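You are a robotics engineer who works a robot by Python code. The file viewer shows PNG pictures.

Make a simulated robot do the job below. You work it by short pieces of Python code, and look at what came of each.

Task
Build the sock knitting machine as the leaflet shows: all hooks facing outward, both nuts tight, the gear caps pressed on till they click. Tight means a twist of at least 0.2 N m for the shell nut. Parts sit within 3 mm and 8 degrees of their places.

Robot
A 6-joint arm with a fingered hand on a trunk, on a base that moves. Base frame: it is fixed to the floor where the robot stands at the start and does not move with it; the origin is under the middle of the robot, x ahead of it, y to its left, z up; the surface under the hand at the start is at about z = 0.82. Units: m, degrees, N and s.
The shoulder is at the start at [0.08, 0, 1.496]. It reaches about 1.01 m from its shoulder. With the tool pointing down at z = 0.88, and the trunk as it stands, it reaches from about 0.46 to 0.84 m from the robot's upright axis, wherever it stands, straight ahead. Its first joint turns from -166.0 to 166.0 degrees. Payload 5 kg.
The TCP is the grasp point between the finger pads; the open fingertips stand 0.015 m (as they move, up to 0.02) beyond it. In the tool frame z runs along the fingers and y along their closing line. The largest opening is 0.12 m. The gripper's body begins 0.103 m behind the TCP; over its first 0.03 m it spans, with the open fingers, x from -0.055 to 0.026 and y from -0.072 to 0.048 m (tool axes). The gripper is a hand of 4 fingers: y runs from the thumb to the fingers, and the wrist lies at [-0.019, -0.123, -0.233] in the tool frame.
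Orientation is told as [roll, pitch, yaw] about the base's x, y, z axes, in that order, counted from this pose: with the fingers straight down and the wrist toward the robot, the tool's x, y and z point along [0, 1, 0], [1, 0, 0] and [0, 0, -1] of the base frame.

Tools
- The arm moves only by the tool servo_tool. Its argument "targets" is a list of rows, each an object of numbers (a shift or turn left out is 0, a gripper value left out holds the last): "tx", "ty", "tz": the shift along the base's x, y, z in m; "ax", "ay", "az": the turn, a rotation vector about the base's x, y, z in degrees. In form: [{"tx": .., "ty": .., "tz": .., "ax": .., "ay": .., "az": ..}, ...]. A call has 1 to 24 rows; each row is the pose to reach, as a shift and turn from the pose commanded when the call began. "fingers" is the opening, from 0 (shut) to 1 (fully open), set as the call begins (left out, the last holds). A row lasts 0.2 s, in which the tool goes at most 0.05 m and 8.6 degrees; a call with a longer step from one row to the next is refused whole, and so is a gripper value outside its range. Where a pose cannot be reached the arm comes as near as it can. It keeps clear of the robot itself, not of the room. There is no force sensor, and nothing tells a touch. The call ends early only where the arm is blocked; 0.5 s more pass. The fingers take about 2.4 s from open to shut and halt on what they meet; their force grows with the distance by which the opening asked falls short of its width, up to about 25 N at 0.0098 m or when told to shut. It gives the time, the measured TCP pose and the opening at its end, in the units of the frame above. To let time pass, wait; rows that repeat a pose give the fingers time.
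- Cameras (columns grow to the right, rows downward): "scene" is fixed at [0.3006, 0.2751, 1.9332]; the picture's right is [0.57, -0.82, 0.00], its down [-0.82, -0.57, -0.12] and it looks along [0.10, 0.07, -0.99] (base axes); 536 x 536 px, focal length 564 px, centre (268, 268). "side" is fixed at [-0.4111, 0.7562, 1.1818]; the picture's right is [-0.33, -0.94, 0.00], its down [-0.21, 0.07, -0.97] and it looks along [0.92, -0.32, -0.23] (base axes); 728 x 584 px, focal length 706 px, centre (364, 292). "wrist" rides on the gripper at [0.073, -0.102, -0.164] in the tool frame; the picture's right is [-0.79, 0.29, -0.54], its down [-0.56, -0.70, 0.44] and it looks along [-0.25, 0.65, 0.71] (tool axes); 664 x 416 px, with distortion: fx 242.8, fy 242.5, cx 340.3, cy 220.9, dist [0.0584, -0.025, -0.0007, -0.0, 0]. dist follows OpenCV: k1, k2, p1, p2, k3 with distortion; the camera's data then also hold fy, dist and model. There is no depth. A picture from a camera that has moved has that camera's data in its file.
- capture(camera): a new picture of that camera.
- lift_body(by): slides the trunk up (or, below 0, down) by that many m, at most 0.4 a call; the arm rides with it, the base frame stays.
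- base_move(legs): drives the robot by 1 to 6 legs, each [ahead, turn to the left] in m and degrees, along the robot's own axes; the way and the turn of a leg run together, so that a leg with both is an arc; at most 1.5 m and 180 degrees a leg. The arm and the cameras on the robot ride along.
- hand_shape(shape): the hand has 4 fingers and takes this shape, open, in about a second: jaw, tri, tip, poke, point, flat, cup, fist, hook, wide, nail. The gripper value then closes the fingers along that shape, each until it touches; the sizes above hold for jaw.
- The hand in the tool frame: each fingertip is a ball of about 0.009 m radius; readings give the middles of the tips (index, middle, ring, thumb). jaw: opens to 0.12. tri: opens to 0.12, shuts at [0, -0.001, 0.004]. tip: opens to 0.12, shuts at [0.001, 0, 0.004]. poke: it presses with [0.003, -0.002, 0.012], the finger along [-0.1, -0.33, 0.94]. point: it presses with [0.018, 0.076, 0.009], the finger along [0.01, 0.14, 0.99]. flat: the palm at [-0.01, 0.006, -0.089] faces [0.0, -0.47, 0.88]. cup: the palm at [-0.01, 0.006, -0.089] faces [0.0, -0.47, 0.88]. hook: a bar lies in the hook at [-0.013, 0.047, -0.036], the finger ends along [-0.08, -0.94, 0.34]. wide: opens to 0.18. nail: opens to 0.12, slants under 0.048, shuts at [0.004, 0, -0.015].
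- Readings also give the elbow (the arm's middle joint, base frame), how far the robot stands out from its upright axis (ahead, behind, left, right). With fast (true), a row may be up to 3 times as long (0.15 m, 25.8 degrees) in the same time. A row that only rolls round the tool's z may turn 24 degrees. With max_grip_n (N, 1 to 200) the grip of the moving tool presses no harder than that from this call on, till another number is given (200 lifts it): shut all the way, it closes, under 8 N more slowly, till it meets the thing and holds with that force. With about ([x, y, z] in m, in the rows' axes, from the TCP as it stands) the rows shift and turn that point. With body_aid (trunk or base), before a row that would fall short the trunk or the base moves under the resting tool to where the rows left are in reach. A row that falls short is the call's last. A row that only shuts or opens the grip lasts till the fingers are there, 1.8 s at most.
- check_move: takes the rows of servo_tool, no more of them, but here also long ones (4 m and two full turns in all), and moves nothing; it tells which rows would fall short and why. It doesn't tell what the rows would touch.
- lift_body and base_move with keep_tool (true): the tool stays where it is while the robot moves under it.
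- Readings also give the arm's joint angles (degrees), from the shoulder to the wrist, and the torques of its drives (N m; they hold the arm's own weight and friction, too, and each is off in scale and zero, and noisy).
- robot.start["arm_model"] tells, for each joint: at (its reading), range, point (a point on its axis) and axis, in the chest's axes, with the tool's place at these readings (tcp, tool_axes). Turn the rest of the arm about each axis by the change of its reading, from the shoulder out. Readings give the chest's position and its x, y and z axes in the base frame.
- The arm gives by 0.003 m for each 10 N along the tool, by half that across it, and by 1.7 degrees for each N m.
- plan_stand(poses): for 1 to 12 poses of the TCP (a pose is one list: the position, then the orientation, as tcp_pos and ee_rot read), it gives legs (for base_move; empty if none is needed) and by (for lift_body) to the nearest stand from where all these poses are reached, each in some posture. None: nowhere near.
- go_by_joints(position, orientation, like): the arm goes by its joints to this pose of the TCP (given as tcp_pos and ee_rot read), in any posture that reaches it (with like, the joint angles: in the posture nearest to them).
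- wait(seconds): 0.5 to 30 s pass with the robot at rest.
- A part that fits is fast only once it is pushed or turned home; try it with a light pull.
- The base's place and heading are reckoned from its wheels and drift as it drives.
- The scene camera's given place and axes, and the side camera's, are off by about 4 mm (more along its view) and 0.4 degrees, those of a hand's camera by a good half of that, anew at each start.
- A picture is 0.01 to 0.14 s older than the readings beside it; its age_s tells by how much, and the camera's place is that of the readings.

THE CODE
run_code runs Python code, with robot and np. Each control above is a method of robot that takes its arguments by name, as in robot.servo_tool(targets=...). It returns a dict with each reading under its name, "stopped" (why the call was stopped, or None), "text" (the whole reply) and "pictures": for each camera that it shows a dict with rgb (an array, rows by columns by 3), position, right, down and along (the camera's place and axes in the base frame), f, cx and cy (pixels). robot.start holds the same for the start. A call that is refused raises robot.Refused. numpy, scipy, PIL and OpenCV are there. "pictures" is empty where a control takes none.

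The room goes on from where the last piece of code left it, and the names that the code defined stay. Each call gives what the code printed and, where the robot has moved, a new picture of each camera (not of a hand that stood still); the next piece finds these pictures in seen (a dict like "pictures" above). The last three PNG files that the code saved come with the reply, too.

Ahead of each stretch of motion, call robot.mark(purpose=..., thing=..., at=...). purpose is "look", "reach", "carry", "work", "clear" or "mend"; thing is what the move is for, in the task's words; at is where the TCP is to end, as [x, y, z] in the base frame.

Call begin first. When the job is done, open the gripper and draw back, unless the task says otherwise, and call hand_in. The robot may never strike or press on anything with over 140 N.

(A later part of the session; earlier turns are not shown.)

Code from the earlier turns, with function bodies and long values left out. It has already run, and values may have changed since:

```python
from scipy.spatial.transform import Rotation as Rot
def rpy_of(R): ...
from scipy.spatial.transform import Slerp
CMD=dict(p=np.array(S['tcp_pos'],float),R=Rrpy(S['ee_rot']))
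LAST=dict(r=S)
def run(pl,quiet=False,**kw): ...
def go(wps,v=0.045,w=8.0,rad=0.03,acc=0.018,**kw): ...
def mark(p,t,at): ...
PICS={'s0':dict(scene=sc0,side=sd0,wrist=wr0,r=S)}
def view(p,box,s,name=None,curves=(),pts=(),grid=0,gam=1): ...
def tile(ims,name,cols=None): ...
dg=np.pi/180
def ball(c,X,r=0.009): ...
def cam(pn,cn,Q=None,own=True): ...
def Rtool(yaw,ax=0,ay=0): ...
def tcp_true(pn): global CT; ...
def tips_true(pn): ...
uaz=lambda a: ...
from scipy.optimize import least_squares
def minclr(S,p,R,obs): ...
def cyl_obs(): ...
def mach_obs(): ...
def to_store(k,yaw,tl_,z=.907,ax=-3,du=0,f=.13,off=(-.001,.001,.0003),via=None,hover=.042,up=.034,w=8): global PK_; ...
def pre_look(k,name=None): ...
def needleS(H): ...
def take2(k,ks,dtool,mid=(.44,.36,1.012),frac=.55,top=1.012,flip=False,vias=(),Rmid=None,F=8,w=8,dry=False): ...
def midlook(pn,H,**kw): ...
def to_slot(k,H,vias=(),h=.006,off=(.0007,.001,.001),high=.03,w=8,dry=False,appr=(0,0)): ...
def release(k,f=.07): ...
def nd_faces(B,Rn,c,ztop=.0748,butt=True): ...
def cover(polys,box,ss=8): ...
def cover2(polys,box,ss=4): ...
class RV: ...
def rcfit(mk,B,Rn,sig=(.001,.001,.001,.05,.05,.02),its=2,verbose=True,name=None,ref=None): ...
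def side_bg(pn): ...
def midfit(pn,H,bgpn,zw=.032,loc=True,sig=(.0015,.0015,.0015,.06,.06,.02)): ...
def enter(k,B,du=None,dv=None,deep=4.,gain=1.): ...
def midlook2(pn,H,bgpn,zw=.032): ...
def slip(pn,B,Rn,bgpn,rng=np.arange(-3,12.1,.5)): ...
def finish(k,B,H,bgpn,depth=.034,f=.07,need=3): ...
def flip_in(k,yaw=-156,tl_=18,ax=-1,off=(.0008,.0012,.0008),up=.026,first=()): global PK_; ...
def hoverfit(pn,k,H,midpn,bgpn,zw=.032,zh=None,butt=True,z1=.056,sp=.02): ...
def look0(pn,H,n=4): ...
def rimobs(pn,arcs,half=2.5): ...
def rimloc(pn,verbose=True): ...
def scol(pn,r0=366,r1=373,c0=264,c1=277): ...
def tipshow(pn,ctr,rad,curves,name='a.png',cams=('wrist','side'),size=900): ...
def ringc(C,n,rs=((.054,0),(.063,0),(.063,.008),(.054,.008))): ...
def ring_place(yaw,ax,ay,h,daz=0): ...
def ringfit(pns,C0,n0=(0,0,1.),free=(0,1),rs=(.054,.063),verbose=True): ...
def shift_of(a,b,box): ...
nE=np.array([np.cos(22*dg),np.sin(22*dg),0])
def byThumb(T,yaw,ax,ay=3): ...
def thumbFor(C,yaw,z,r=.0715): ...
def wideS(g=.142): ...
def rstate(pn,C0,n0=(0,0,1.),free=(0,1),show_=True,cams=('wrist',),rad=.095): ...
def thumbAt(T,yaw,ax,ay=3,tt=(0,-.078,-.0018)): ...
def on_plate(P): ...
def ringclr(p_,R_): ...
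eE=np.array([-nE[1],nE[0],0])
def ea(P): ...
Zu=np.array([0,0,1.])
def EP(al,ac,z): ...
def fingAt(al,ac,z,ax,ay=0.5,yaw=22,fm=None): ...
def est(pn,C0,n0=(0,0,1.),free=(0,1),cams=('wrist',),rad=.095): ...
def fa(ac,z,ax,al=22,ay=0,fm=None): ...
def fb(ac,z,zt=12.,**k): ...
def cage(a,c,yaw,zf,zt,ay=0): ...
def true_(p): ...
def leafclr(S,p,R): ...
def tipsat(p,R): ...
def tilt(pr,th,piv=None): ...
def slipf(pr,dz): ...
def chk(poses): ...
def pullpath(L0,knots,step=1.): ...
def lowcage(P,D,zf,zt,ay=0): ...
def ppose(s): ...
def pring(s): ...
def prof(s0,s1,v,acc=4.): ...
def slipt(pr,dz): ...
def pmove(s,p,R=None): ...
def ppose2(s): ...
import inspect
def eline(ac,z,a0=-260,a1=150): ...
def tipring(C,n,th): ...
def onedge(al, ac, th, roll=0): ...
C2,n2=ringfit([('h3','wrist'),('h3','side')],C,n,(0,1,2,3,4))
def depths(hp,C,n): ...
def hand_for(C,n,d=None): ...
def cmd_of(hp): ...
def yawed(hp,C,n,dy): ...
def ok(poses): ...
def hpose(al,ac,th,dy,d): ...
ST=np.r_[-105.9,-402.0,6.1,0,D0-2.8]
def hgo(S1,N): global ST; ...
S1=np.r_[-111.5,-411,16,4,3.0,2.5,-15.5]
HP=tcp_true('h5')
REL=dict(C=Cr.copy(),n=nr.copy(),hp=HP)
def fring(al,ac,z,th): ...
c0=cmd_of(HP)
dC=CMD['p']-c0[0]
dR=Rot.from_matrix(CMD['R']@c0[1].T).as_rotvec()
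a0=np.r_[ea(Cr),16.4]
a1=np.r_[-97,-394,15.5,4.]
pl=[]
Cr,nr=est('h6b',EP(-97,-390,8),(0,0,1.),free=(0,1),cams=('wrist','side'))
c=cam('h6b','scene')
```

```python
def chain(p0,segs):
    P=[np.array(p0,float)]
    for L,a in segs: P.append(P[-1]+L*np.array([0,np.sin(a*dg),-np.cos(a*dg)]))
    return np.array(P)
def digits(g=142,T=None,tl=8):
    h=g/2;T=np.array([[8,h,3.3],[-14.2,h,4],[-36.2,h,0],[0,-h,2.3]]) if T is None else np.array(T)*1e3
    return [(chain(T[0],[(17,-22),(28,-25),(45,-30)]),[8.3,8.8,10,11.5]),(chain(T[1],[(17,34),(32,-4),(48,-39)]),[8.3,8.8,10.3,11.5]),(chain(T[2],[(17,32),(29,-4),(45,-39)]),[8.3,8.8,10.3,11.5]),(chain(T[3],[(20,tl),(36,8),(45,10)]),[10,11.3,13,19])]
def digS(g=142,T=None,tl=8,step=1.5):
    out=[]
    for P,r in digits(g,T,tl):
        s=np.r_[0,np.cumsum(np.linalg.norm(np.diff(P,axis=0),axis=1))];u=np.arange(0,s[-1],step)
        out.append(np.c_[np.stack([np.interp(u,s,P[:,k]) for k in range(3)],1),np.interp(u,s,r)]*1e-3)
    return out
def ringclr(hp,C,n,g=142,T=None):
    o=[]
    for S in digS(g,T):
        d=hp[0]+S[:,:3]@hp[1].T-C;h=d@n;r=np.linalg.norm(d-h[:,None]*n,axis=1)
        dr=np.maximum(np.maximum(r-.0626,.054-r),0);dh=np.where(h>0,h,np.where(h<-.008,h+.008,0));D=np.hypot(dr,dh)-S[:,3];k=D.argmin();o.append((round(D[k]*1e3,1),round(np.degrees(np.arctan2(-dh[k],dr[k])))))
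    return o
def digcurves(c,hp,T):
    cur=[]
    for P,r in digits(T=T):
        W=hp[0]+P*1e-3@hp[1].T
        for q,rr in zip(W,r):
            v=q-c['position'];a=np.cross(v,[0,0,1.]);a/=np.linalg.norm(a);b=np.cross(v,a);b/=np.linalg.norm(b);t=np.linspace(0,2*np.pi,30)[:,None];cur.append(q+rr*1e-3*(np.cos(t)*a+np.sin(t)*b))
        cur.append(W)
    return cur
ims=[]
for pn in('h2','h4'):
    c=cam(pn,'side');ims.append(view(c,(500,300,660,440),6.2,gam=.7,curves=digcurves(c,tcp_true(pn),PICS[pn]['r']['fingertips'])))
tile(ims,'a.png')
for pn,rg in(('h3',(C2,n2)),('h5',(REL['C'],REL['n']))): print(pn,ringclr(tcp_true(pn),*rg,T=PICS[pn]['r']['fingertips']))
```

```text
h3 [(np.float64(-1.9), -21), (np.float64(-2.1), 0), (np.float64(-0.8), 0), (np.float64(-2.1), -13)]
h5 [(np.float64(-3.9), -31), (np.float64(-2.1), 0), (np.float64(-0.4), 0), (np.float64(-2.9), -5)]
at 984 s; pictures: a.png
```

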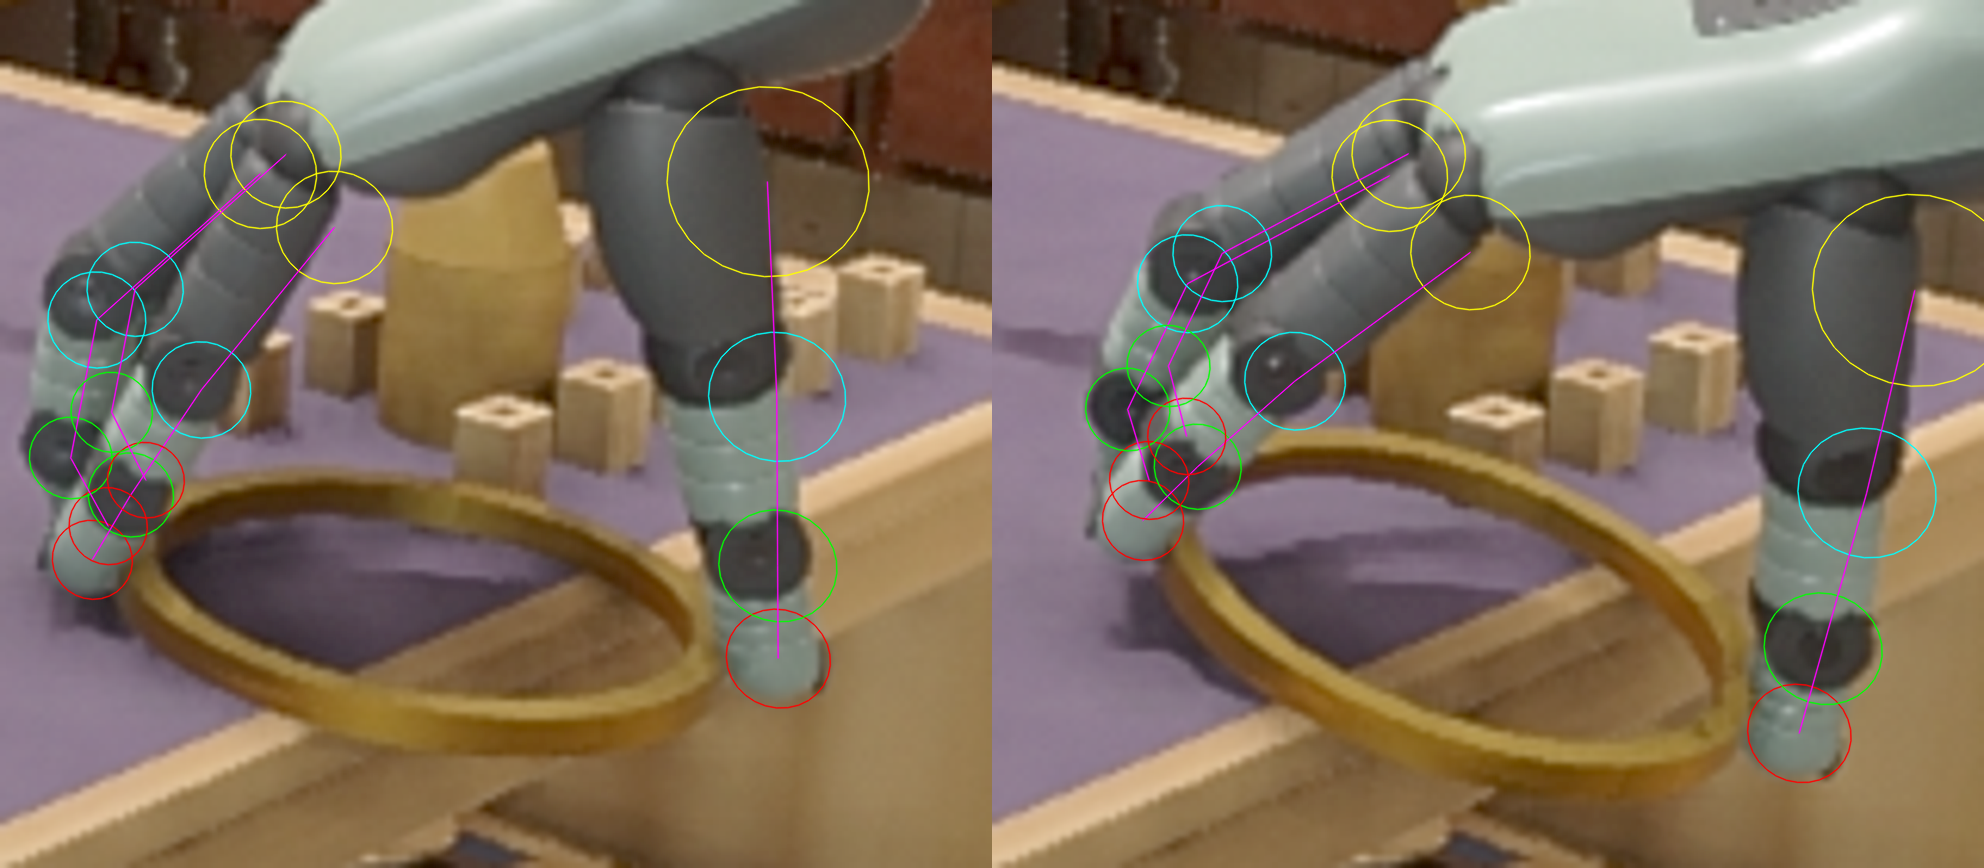

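```python
def digits(g=142,T=None,tl=11):
    h=g/2;T=np.array([[8,h,3.3],[-14.2,h,4],[-36.2,h,0],[0,-h,2.3]]) if T is None else np.array(T)*1e3
    return [(chain(T[0],[(17,-21),(28,-24),(45,-27)]),[8.3,8.8,10,11.5]),(chain(T[1],[(17,34),(32,-3),(48,-39)]),[8.3,8.8,10.3,11.5]),(chain(T[2],[(17,32),(29,-3),(45,-39)]),[8.3,8.8,10.3,11.5]),(chain(T[3],[(20,tl),(38,15),(45,13)]),[9.8,10.2,12.5,19])]
def digS(g=142,T=None,tl=11,step=.7):
    out=[]
    for P,r in digits(g,T,tl):
        s=np.r_[0,np.cumsum(np.linalg.norm(np.diff(P,axis=0),axis=1))];u=np.arange(0,s[-1],step)
        out.append(np.c_[np.stack([np.interp(u,s,P[:,k]) for k in range(3)],1),np.interp(u,s,r)]*1e-3)
    return out
def rclr(hp,C,n,g=142,T=None):
    o=[]
    for S in digS(g,T):
        d=hp[0]+S[:,:3]@hp[1].T-C;h=d@n;r=np.linalg.norm(d-h[:,None]*n,axis=1)
        dr=np.maximum(np.maximum(r-.0626,.054-r),0);dh=np.where(h>0,h,np.where(h<-.008,h+.008,0));D=np.hypot(dr,dh)-S[:,3];k=D.argmin();o.append((D[k]*1e3,np.degrees(np.arctan2(-dh[k],dr[k]))))
    return np.array(o)
def tipsg(g): return np.array([d[0][0] for d in digits(g)])*1e-3
def relpose(rho,dM,dT,cx,cy,g):
    # ring: top centre at origin, normal z, hand heading along +x (yaw 0); cx: ring centre's place along tool x
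    T=tipsg(g)
    def Rf(a): return Rtool(0,a,0)@Rot.from_rotvec([0,rho*dg,0]).as_matrix()
    a=least_squares(lambda a:((Rf(a[0])@(T[1]-T[3]))[2]*1e3-(dM-dT)),[0.]).x[0];R=Rf(a)
    return np.array([-cy*1e-3,-cx*1e-3,(dM-8)*1e-3-(R@T[1])[2]]),R
O3=np.zeros(3)
print(np.round(relpose(20,-3,-12,-17,0,142)[1],2))
for rho in(12,16,20,24,28):
  for cx in(-10,-14,-18,-22):
    f=lambda x:rclr(relpose(rho,-3.5,-12,cx,x[0],x[1]),O3,Zu,x[1])[[1,3],0]+.5
    x=least_squares(f,[0,142.],diff_step=1e-3,x_scale=1.).x;hp=relpose(rho,-3.5,-12,cx,*x);Tt=hp[0]+tipsg(x[1])@hp[1].T
    Sx=digS(x[1])[3];W=hp[0]+Sx[:,:3]@hp[1].T;k=abs(W[:,2]).argmin()
    print(rho,cx,np.round(x,1),np.round(rclr(hp,O3,Zu,x[1]),1).tolist(),'depth',np.round(Tt[:,2]*1e3+8,1),'az',np.round(np.degrees(np.arctan2(Tt[:3,1],Tt[:3,0]))),'thumb opp',round(np.degrees(np.arctan2(-W[k,1],-W[k,0]))))
```

```text
[[-0.04  0.99  0.1 ]
 [ 0.94  0.    0.34]
 [ 0.34  0.11 -0.93]]
12 -10 [  2.9 144.2] [[-3.8, -29.4], [-0.5, 26.7], [3.9, 19.9], [-0.5, -14.4]] depth [  1.8  -3.5  -4.2 -12. ] az [ 15.  -3. -20.] thumb opp -5
12 -14 [  2.7 143.8] [[-2.8, -30.7], [-0.5, 26.7], [2.8, 22.1], [-0.5, -14.4]] depth [  1.8  -3.5  -4.2 -12. ] az [ 18.   1. -17.] thumb opp -8
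12 -18 [  2.4 143. ] [[-1.8, -31.6], [-0.5, 26.7], [1.6, 24.8], [-0.5, -14.4]] depth [  1.8  -3.5  -4.2 -12. ] az [ 21.   4. -14.] thumb opp -11
12 -22 [  2.2 141.7] [[-0.8, -32.3], [-0.5, 26.7], [0.5, 28.2], [-0.5, -14.4]] depth [  1.8  -3.5  -4.2 -12. ] az [ 24.   7. -11.] thumb opp -15
16 -10 [  3.  144.3] [[-3.3, -28.4], [-0.5, 26.7], [4.5, 26.6], [-0.5, -16.1]] depth [  3.3  -3.5  -5.7 -12. ] az [ 15.  -2. -20.] thumb opp -4
16 -14 [  2.8 144. ] [[-2.4, -29.9], [-0.5, 26.7], [3.4, 29.2], [-0.5, -16.1]] depth [  3.3  -3.5  -5.7 -12. ] az [ 18.   1. -17.] thumb opp -7
16 -18 [  2.6 143.2] [[-1.5, -31.0], [-0.5, 26.7], [2.3, 28.7], [-0.5, -16.2]] depth [  3.3  -3.5  -5.7 -12. ] az [ 21.   4. -14.] thumb opp -10
16 -22 [  2.5 141.9] [[-0.6, -32.0], [-0.5, 26.7], [1.2, 28.2], [-0.5, -16.2]] depth [  3.3  -3.5  -5.7 -12. ] az [ 24.   8. -10.] thumb opp -13
20 -10 [  3.1 144.4] [[-2.9, -34.2], [-0.5, 26.7], [5.1, 29.6], [-0.5, -13.3]] depth [  4.7  -3.5  -7.2 -12. ] az [ 15.  -2. -19.] thumb opp -3
20 -14 [  3.  144.1] [[-2.0, -34.9], [-0.5, 26.7], [4.1, 29.2], [-0.5, -17.1]] depth [  4.7  -3.5  -7.2 -12. ] az [ 18.   2. -16.] thumb opp -6
20 -18 [  2.9 143.4] [[-1.2, -35.6], [-0.5, 26.7], [3.0, 28.7], [-0.5, -17.1]] depth [  4.7  -3.5  -7.2 -12. ] az [ 21.   5. -13.] thumb opp -9
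20 -22 [  2.8 142.2] [[-0.3, -36.2], [-0.5, 26.7], [1.9, 28.3], [-0.5, -17.1]] depth [  4.7  -3.5  -7.2 -12. ] az [ 24.   8. -10.] thumb opp -12
24 -10 [  3.3 144.5] [[-2.5, -32.4], [-0.5, 26.7], [5.8, 29.6], [-0.5, -13.4]] depth [  6.1  -3.5  -8.8 -12. ] az [ 15.  -1. -18.] thumb opp -2
24 -14 [  3.2 144.3] [[-1.7, -33.5], [-0.5, 26.7], [4.8, 29.3], [-0.5, -17.2]] depth [  6.1  -3.5  -8.8 -12. ] az [ 18.   2. -15.] thumb opp -5
24 -18 [  3.1 143.6] [[-0.8, -34.4], [-0.5, 26.7], [3.7, 28.9], [-0.5, -17.2]] depth [  6.1  -3.5  -8.8 -12. ] az [ 21.   5. -12.] thumb opp -8
24 -22 [  3.1 142.5] [[-0.1, -35.2], [-0.5, 26.7], [2.6, 28.6], [-0.5, -17.2]] depth [  6.1  -3.5  -8.8 -12. ] az [24.  9. -9.] thumb opp -11
28 -10 [  3.4 144.6] [[-2.1, -36.7], [-0.5, 26.7], [6.6, 32.4], [-0.5, -12.8]] depth [  7.5  -3.5 -10.3 -12. ] az [ 15.  -1. -17.] thumb opp -1
28 -14 [  3.4 144.4] [[-1.3, -37.3], [-0.5, 26.7], [5.5, 32.3], [-0.5, -16.4]] depth [  7.5  -3.5 -10.3 -12. ] az [ 18.   3. -14.] thumb opp -4
28 -18 [  3.4 143.8] [[-0.5, -37.9], [-0.5, 26.7], [4.5, 32.2], [-0.5, -16.4]] depth [  7.5  -3.5 -10.3 -12. ] az [ 21.   6. -11.] thumb opp -7
28 -22 [  3.4 142.7] [[0.2, -38.5], [-0.5, 26.7], [3.3, 29.1], [-0.5, -20.0]] depth [  7.5  -3.5 -10.3 -12. ] az [24.  9. -8.] thumb opp -10
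at 984 s; pictures: none, as the robot has not moved
```

```python
def onring(C,n,hd,rho,dM,dT,cx,cy,g=140):
    p,R=relpose(rho,dM,dT,cx,cy,g);ax=np.cross(Zu,n);s=np.linalg.norm(ax)
    Q=(Rot.from_rotvec(ax/max(s,1e-9)*np.arcsin(s))*Rot.from_rotvec([0,0,hd*dg])).as_matrix();return C+Q@p,Q@R
def rep(hp,C,n,g=140,T=None):
    Tt=hp[0]+(tipsg(g) if T is None else np.array(T))@hp[1].T
    print('clr',np.round(rclr(hp,C,n,g,T),1).tolist(),'z',np.round((Tt[:,2]-.833)*1e3,1),'dep',np.round((Tt-C)@n*1e3+8,1),'thumb',ea(Tt[3])[:2])
Ca=EP(-95.5,-387.8,8);hd=54
u=uaz(hd+3);Cb=Ca-u*(19.2e-3/(u@nE));print(ea(Cb))
W_=[onring(Ca,Zu,hd+1,4,20,8,-9,7.5),onring(Ca,Zu,hd,7,20,21,-17,-1),onring(Ca,Zu,hd,8,16,21,-19,-4.5),onring(Ca,Zu,hd,8,10.3,21,-19,-4),onring(Cb,Zu,hd,8,10.3,21,-19,-.3),onring(Cb,Zu,hd,8,12,20,-19,-3.2)]
rep(tcp_true('h6b'),Ca,Zu,T=LAST['r']['fingertips'])
for w_,C in zip(W_,[Ca]*4+[Cb]*2): rep(w_,C,Zu)
print(ok([cmd_of(w_) for w_ in W_]))
```

```text
[-108.9 -407.     8. ]
clr [[-1.1, -90.0], [-1.1, -90.0], [2.2, -90.0], [-3.0, -1.7]] z [15.2 15.2 18.5 -8.6] dep [15.2 15.2 18.5 -8.6] thumb [-129.8 -448.6]
clr [[6.1, -81.5], [3.7, -88.9], [7.1, -69.4], [4.9, -5.4]] z [22.2 20.  22.4  8. ] dep [22.2 20.  22.4  8. ] thumb [-129.7 -457.3]
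clr [[11.7, -50.2], [6.4, -54.5], [8.9, -50.5], [5.7, -56.9]] z [23.4 20.  21.3 21. ] dep [23.4 20.  21.3 21. ] thumb [-117.4 -455.4]
clr [[12.2, -35.1], [6.2, -33.6], [8.1, -32.9], [4.4, -66.3]] z [19.8 16.  16.9 21. ] dep [19.8 16.  16.9 21. ] thumb [-113.8 -453.6]
clr [[8.9, -20.7], [3.2, -11.6], [5.0, -13.9], [4.6, -64.5]] z [14.1 10.3 11.2 21. ] dep [14.1 10.3 11.2 21. ] thumb [-114.1 -454. ]
clr [[5.7, -25.6], [-0.4, -17.0], [1.6, -18.9], [6.5, -53.1]] z [14.1 10.3 11.2 21. ] dep [14.1 10.3 11.2 21. ] thumb [-129.5 -476.4]
clr [[9.0, -26.7], [3.0, -20.7], [5.0, -21.7], [4.1, -59.8]] z [15.8 12.  12.9 20. ] dep [15.8 12.  12.9 20. ] thumb [-128.  -473.9]
every row is in reach
at 984 s; pictures: scene, wrist, side
```

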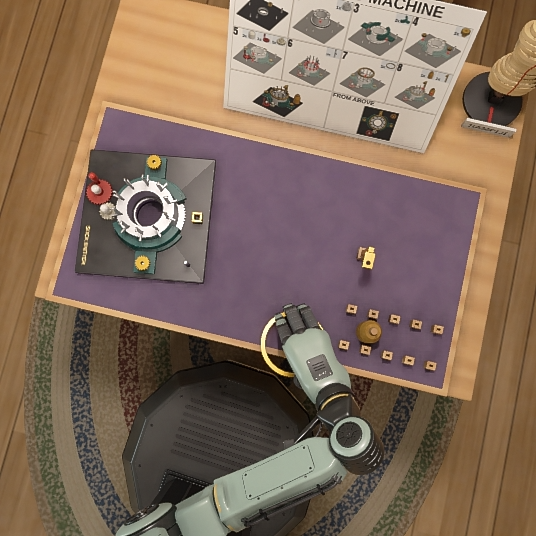

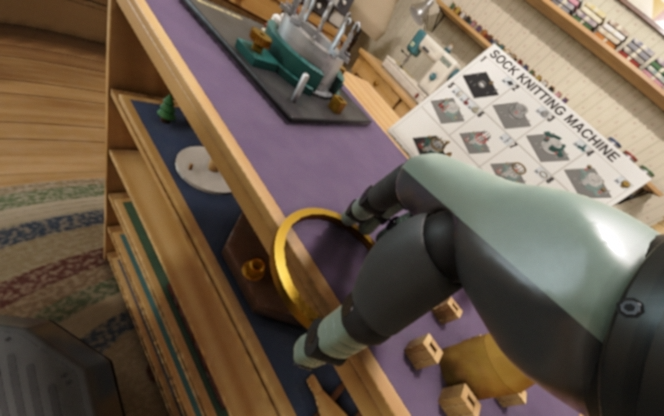

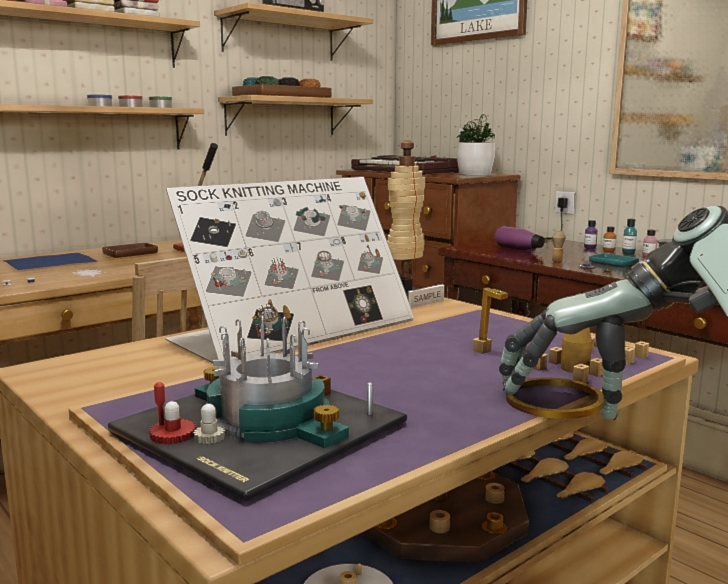

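```python
cs_=[cmd_of(w_) for w_ in W_]
mark('mend','brass ring',cs_[3][0])
go([(c[0],c[1],v) for c,v in zip(cs_[:4],(.004,.006,.005,.003))],w=2.5,rad=.003,acc=.003,fingers=.672)
Cr,nr=est('i0',Ca,(0,0,1.),free=(0,1),cams=('wrist','side'))
rep(tcp_true('i0'),Cr,nr,T=LAST['r']['fingertips'])
```

```text
t 986.4 tcp [0.3082, 0.2462, 0.8537] [7.8, 2.8, 53.9] err mm [-0.2 -1.9  0.4] deg [-0.05 -0.21 -0.09] w 0.121 stop None
   q [33.7, -10.7, 0.0, 117.8, 35.0, -99.1, -59.2] tq [-0.24, 6.02, 0.86, 9.42, 1.31, 0.34, 0.15] chest [-0.079, 0.1857, 1.4306]
ring 98 [-2.77  1.71  0.    0.    0.  ] wider -0.34 med 0.19
C [0.3182 0.2329 0.841 ] [ -92.9 -389.7    8. ] tilt(al,ac) [0. 0.] 
 tips r [76.7 73.3 75.6 69. ] over underside [12.9  8.4 10.7 20.4] 
 [[-33.1, -341.7, 12.9], [-52.1, -328.8, 8.4], [-70.1, -317.6, 10.7], [-114.6, -455.2, 20.4]]
[[8.7, 69.1, 4.2], [-14.6, 70.2, 5.4], [-35.3, 70.1, 0.2], [-0.3, -70.5, 2.4]]
 t 986.4 yaw 54 F [-0.5  0.7  1.1] Tz 0.06 w 0.121 [[8.7, 69.1, 4.2], [-0.3, -70.5, 2.4]] err [-0.9 -1.6 -0.4]
clr [[6.6, -21.9], [2.4, -2.4], [5.0, -11.8], [4.1, -62.9]] z [12.9  8.4 10.7 20.4] dep [12.9  8.4 10.7 20.4] thumb [-114.6 -455.2]
at 986 s; pictures: scene, wrist, side, a.png
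```

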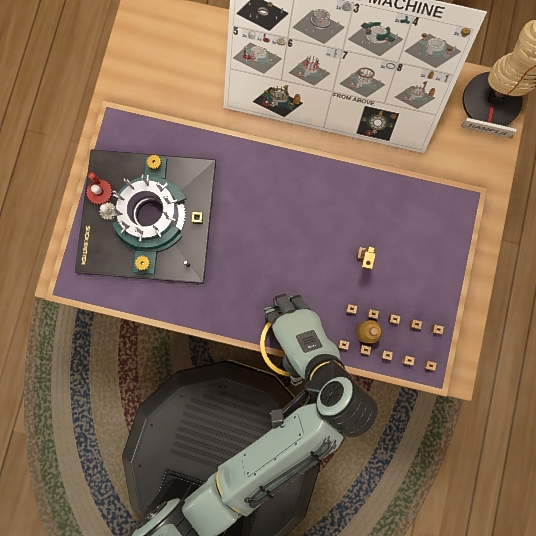

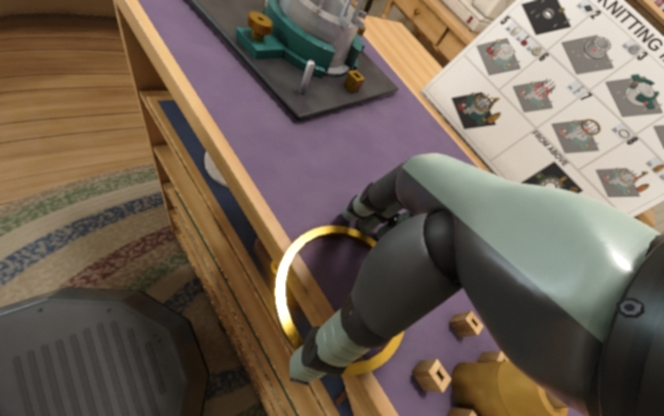

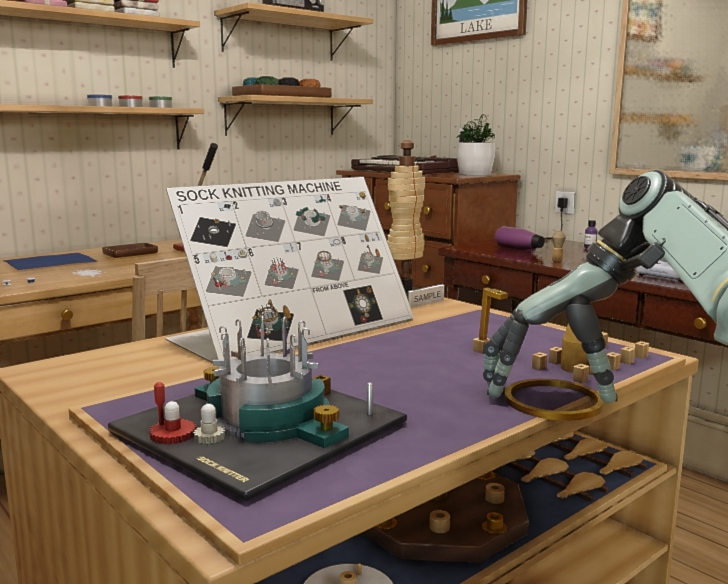

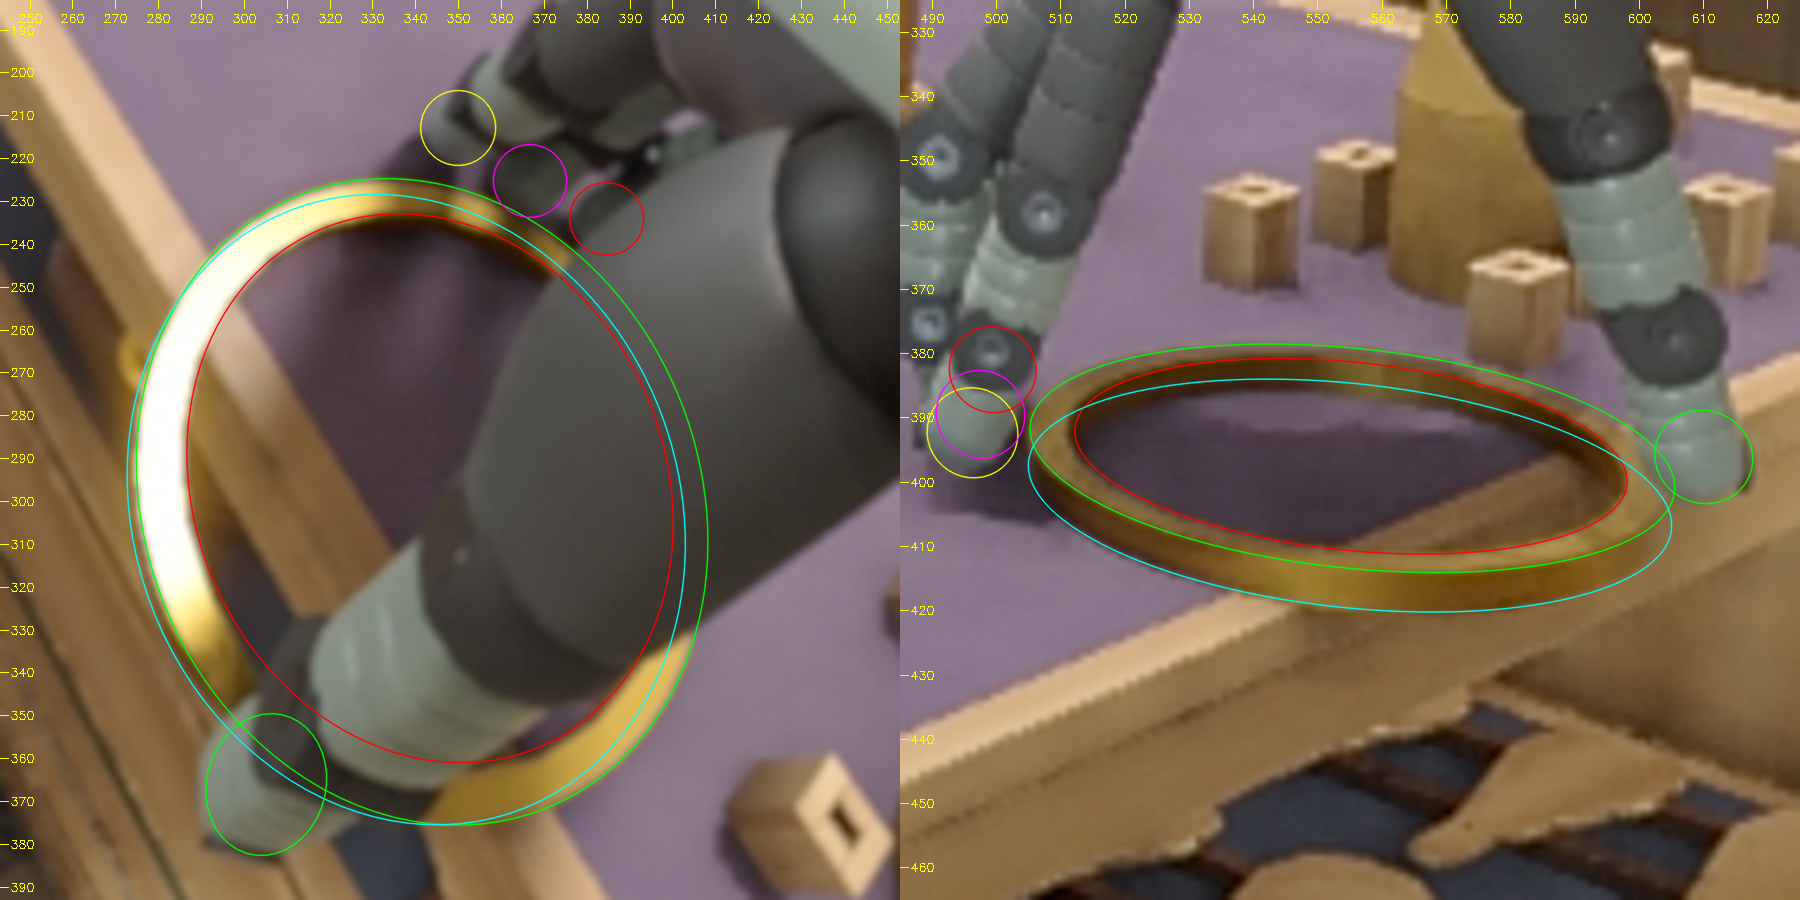

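```python
Ca=Cr.copy();Cb=Ca-u*((ea(Ca)[1]+407)*1e-3/(u@nE));print(ea(Cb))
hp0=tcp_true('i0');print('true-cmd',(hp0[0]-true_(CMD['p']))*1e3)
W_=[onring(Ca,Zu,hd,8,11,21,-19.5,-2),onring(Cb,Zu,hd,8,11,21,-19.5,-.3),onring(Cb,Zu,hd,8,12.5,20,-19.5,-3.2)]
cs_=[cmd_of(w_) for w_ in W_]
mark('mend','brass ring',cs_[-1][0])
go([(c[0],c[1],v) for c,v in zip(cs_[:2],(.002,.005))],w=2.5,rad=.002,acc=.002,quiet=True)
run([cs_[1],cs_[2],cs_[2]])
Cr,nr=est('i1',Cb,(0,0,1.),free=(0,1),cams=('wrist','side'))
rep(tcp_true('i1'),Cr,nr,T=LAST['r']['fingertips'])
```

```text
[-105. -407.    8.]
true-cmd [-0.7119 -0.3729 -0.4499]
t 989.6 tcp [0.2927, 0.2309, 0.8529] [8.3, 2.1, 53.9] err mm [-0.5 -0.8 -1. ] deg [-0.25  0.55 -0.11] w 0.1199 stop None
   q [38.4, -12.1, 0.0, 118.7, 36.4, -101.2, -63.0] tq [-0.18, 5.92, 1.09, 9.68, 1.26, 0.15, 0.19] chest [-0.0792, 0.1858, 1.4306]
ring 82 [1.39 0.69 0.   0.   0.  ] wider -0.49 med 0.27
C [0.3081 0.2158 0.841 ] [-104.9 -405.5    8. ] tilt(al,ac) [0. 0.] 
 tips r [75.  67.6 70.8 73.9] over underside [14.6 11.9 12.3 21. ] 
 [[-42.9, -363.2, 14.6], [-62.7, -352.6, 11.9], [-80.7, -339.0, 12.3], [-124.6, -476.7, 21.0]]
[[8.7, 69.1, 4.2], [-13.9, 67.7, 3.7], [-36.1, 69.7, 0.0], [-0.3, -70.6, 1.6]]
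 t 989.6 yaw 54 F [-0.3 -0.2 -0.1] Tz 0.01 w 0.1199 [[8.7, 69.1, 4.2], [-0.3, -70.6, 1.6]] err [-0.2 -0.9  1.1]
clr [[5.8, -27.9], [-1.9, -37.8], [0.9, -27.9], [7.4, -49.0]] z [14.6 11.9 12.3 21. ] dep [14.6 11.9 12.3 21. ] thumb [-124.6 -476.7]
at 990 s; pictures: scene, wrist, side, a.png
```

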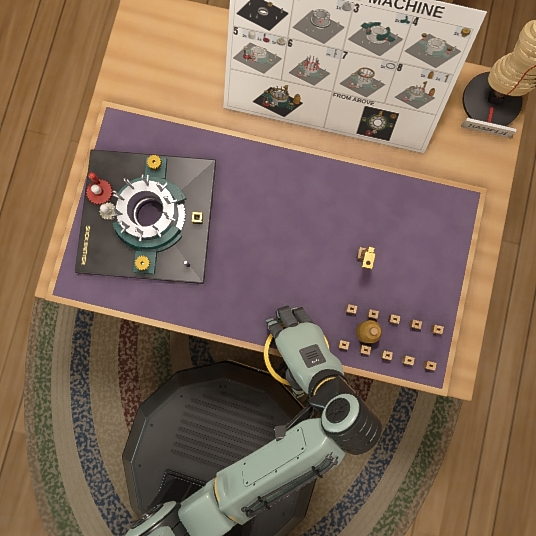

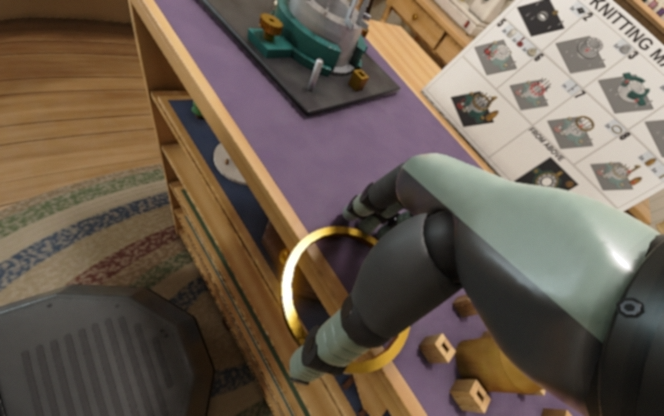

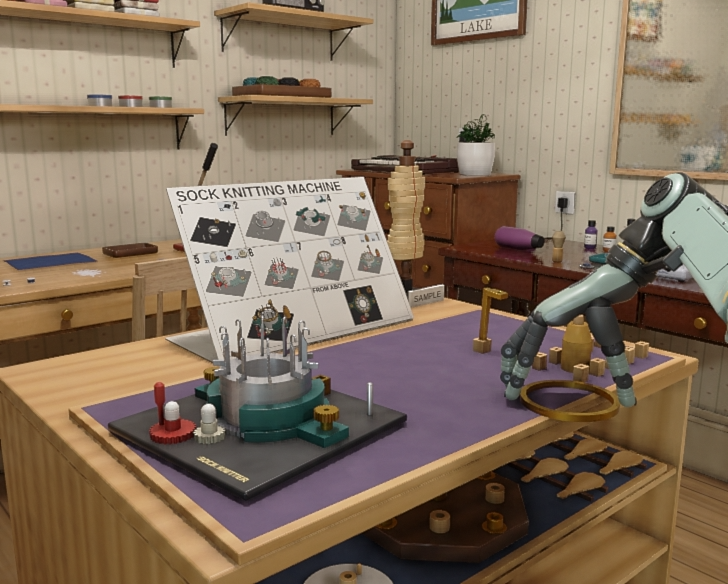

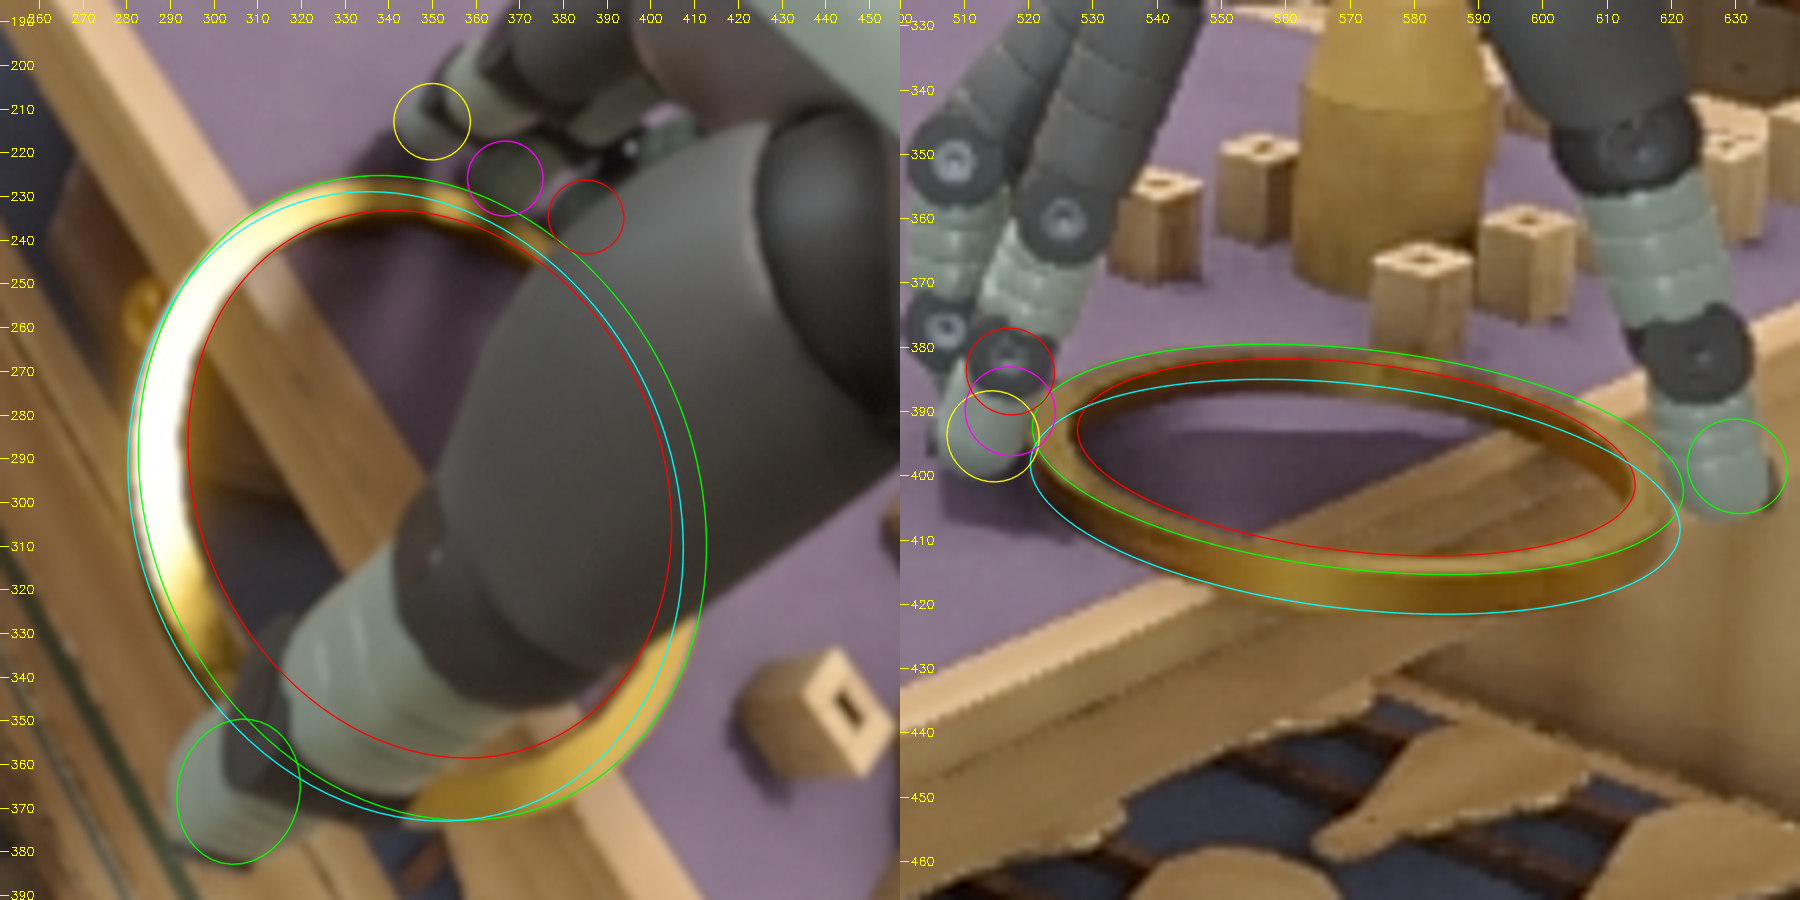

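```python
from scipy.optimize import brentq
Cb=EP(-104.7,-405.6,8)
def tipped(th): return tipring(Cb,Zu,-th)
GG=139.5
H0=onring(Cb,Zu,hd,8,13,19,-20.5,-4.0,GG);H1=onring(*tipped(16),hd,14,-4.5,13.7,-20.5,-1.4,GG)
def mix(a,b,t): return a[0]+(b[0]-a[0])*t,Slerp([0,1],Rot.from_matrix([a[1],b[1]]))(t).as_matrix()
for t in np.linspace(0,1,7):
    hp=mix(H0,H1,t);f=lambda th:rclr(hp,*tipped(th),GG)[3,0]
    th=0 if f(0)>0 else brentq(f,0,30);print(round(t,2),round(th,1),end=' ');rep(hp,*tipped(th),GG)
print(np.round(rpy_of(H1[1]),1),(H0[0]-tcp_true('i1')[0])@CMD['R']*1e3,(cmd_of(H0)[0]-CMD['p'])@CMD['R']*1e3)
```

```text
0.0 0 clr [[10.4, -27.9], [4.1, -23.7], [5.6, -25.0], [2.9, -59.8]] z [16.8 13.  13.9 19. ] dep [16.8 13.  13.9 19. ] thumb [-121.9 -472.4]
0.17 0 clr [[10.0, -29.2], [3.7, -26.1], [5.2, -27.9], [0.6, -46.1]] z [16.9 13.3 14.3 15.5] dep [16.9 13.3 14.3 15.5] thumb [-122.1 -473.2]
0.33 2.7 clr [[8.6, -23.9], [2.4, -11.7], [3.8, -13.6], [0.0, -41.6]] z [17.  13.5 14.8 11.9] dep [14.2 10.2 10.8 14.5] thumb [-122.3 -473.9]
0.5 6.3 clr [[7.0, -22.6], [1.9, -0.0], [3.1, -0.0], [0.0, -40.8]] z [17.1 13.8 15.2  8.4] dep [10.7  6.1  6.2 14.4] thumb [-122.5 -474.6]
0.67 9.4 clr [[5.5, -23.3], [1.3, -0.0], [2.5, -0.0], [0.0, -37.6]] z [17.2 14.1 15.6  4.9] dep [ 7.6  2.6  2.2 14. ] thumb [-122.7 -475.2]
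0.83 11.9 clr [[4.1, -20.9], [0.6, 0.5], [1.8, 4.8], [-0.0, -31.0]] z [17.3 14.4 16.1  1.3] dep [ 5.3 -0.1 -0.8 13.1] thumb [-122.9 -475.7]
1.0 12.7 clr [[3.1, -23.6], [-0.2, 3.8], [0.9, 8.1], [0.0, -18.7]] z [17.4 14.6 16.5 -2.2] dep [ 4.9 -0.5 -1.3 10.5] thumb [-123.  -476.3]
[ 5.5 -8.2 54.2] [-0.2725  4.2233 -0.2396] [0.4606 2.1686 0.2562]
at 990 s; pictures: none, as the robot has not moved
```

```python
cy=brentq(lambda c:rclr(onring(*tipped(16),hd,14,-4.5,13.7,-20.5,c,GG),*tipped(16),GG)[3,0],-8,3);print(cy)
H1=onring(*tipped(16),hd,14,-4.5,13.7,-20.5,cy,GG)
for t in np.linspace(0,1,7):
    hp=mix(H0,H1,t);f=lambda th:rclr(hp,*tipped(th),GG)[3,0]
    th=0 if f(0)>0 else brentq(f,0,30);print(round(t,2),round(th,1),end=' ');rep(hp,*tipped(th),GG)
```

```text
-2.292834861622446
0.0 0 clr [[10.4, -27.9], [4.1, -23.7], [5.6, -25.0], [2.9, -59.8]] z [16.8 13.  13.9 19. ] dep [16.8 13.  13.9 19. ] thumb [-121.9 -472.4]
0.17 0 clr [[10.1, -29.0], [3.8, -26.0], [5.3, -27.8], [0.5, -46.8]] z [16.9 13.3 14.4 15.5] dep [16.9 13.3 14.4 15.5] thumb [-122.  -473.1]
0.33 3.1 clr [[8.8, -24.8], [2.7, -9.4], [4.0, -11.2], [-0.0, -44.7]] z [17.1 13.6 14.8 12. ] dep [13.9  9.8 10.4 14.9] thumb [-122.2 -473.6]
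0.5 6.8 clr [[7.2, -22.7], [2.4, -0.0], [3.6, -0.0], [0.0, -45.6]] z [17.2 13.9 15.3  8.5] dep [10.1  5.4  5.4 15. ] thumb [-122.3 -474.2]
0.67 10.3 clr [[5.8, -21.8], [2.0, -0.0], [3.1, -0.0], [0.0, -44.6]] z [17.4 14.2 15.8  5. ] dep [ 6.8  1.6  1.  14.9] thumb [-122.4 -474.7]
0.83 13.4 clr [[4.3, -22.8], [1.5, 10.7], [2.8, 15.1], [0.0, -41.4]] z [17.5 14.5 16.2  1.5] dep [ 3.8 -1.8 -2.9 14.5] thumb [-122.5 -475.1]
1.0 16.0 clr [[3.0, -20.1], [1.6, 26.9], [3.2, 31.2], [0.0, -35.6]] z [17.7 14.9 16.7 -2. ] dep [ 1.5 -4.5 -5.9 13.7] thumb [-122.5 -475.5]
at 990 s; pictures: none, as the robot has not moved
```

```python
pl=[cmd_of(H0)]*2+[cmd_of(mix(H0,H1,t)) for t in(.1,.22,.36,.5,.64,.77,.89,.97,1)]
mark('mend','brass ring',pl[-1][0]);run(pl)
Cr,nr=est('i2',*tipped(15),free=(0,1,2,3,4),cams=('wrist','side'))
rep(tcp_true('i2'),Cr,nr,T=LAST['r']['fingertips'])
```

```text
t 992.1 tcp [0.2911, 0.2313, 0.8425] [5.4, -7.8, 53.9] err mm [ 0.6 -0.  -1.3] deg [-0.37  0.13 -0.32] w 0.1215 stop None
   q [45.9, -15.7, 0.0, 116.5, 45.5, -96.5, -73.6] tq [-1.18, 4.05, 1.32, 10.22, 1.56, 0.18, 0.19] chest [-0.0791, 0.1857, 1.4306]
ring 55 [ 1.94  0.21 -3.49 -2.23  8.31] wider -0.4 med 0.35
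C [0.3075 0.2152 0.8407] [-105.2 -406.2    7.7] tilt(al,ac) [-1.  -6.5] 
 tips r [76.8 70.8 72.1 72.9] over underside [10.2  6.8  8.2  7.2] 
 [[-41.9, -363.4, 15.9], [-60.8, -351.4, 13.5], [-79.9, -339.2, 16.0], [-122.8, -476.4, -1.4]]
[[8.7, 69.1, 4.2], [-13.8, 69.1, 4.5], [-36.1, 69.7, 0.0], [-0.3, -70.6, 1.6]]
 t 992.1 yaw 54 F [0.2 1.  0.3] Tz -0.13 w 0.1215 [[8.7, 69.1, 4.2], [-0.3, -70.6, 1.6]] err [-0.6  0.1  1.3]
clr [[5.5, -25.8], [-0.1, -0.0], [1.2, -1.3], [0.1, -11.0]] z [15.9 13.5 16.  -1.4] dep [10.2  6.8  8.2  7.2] thumb [-122.8 -476.4]
at 992 s; pictures: scene, wrist, side, a.png
```

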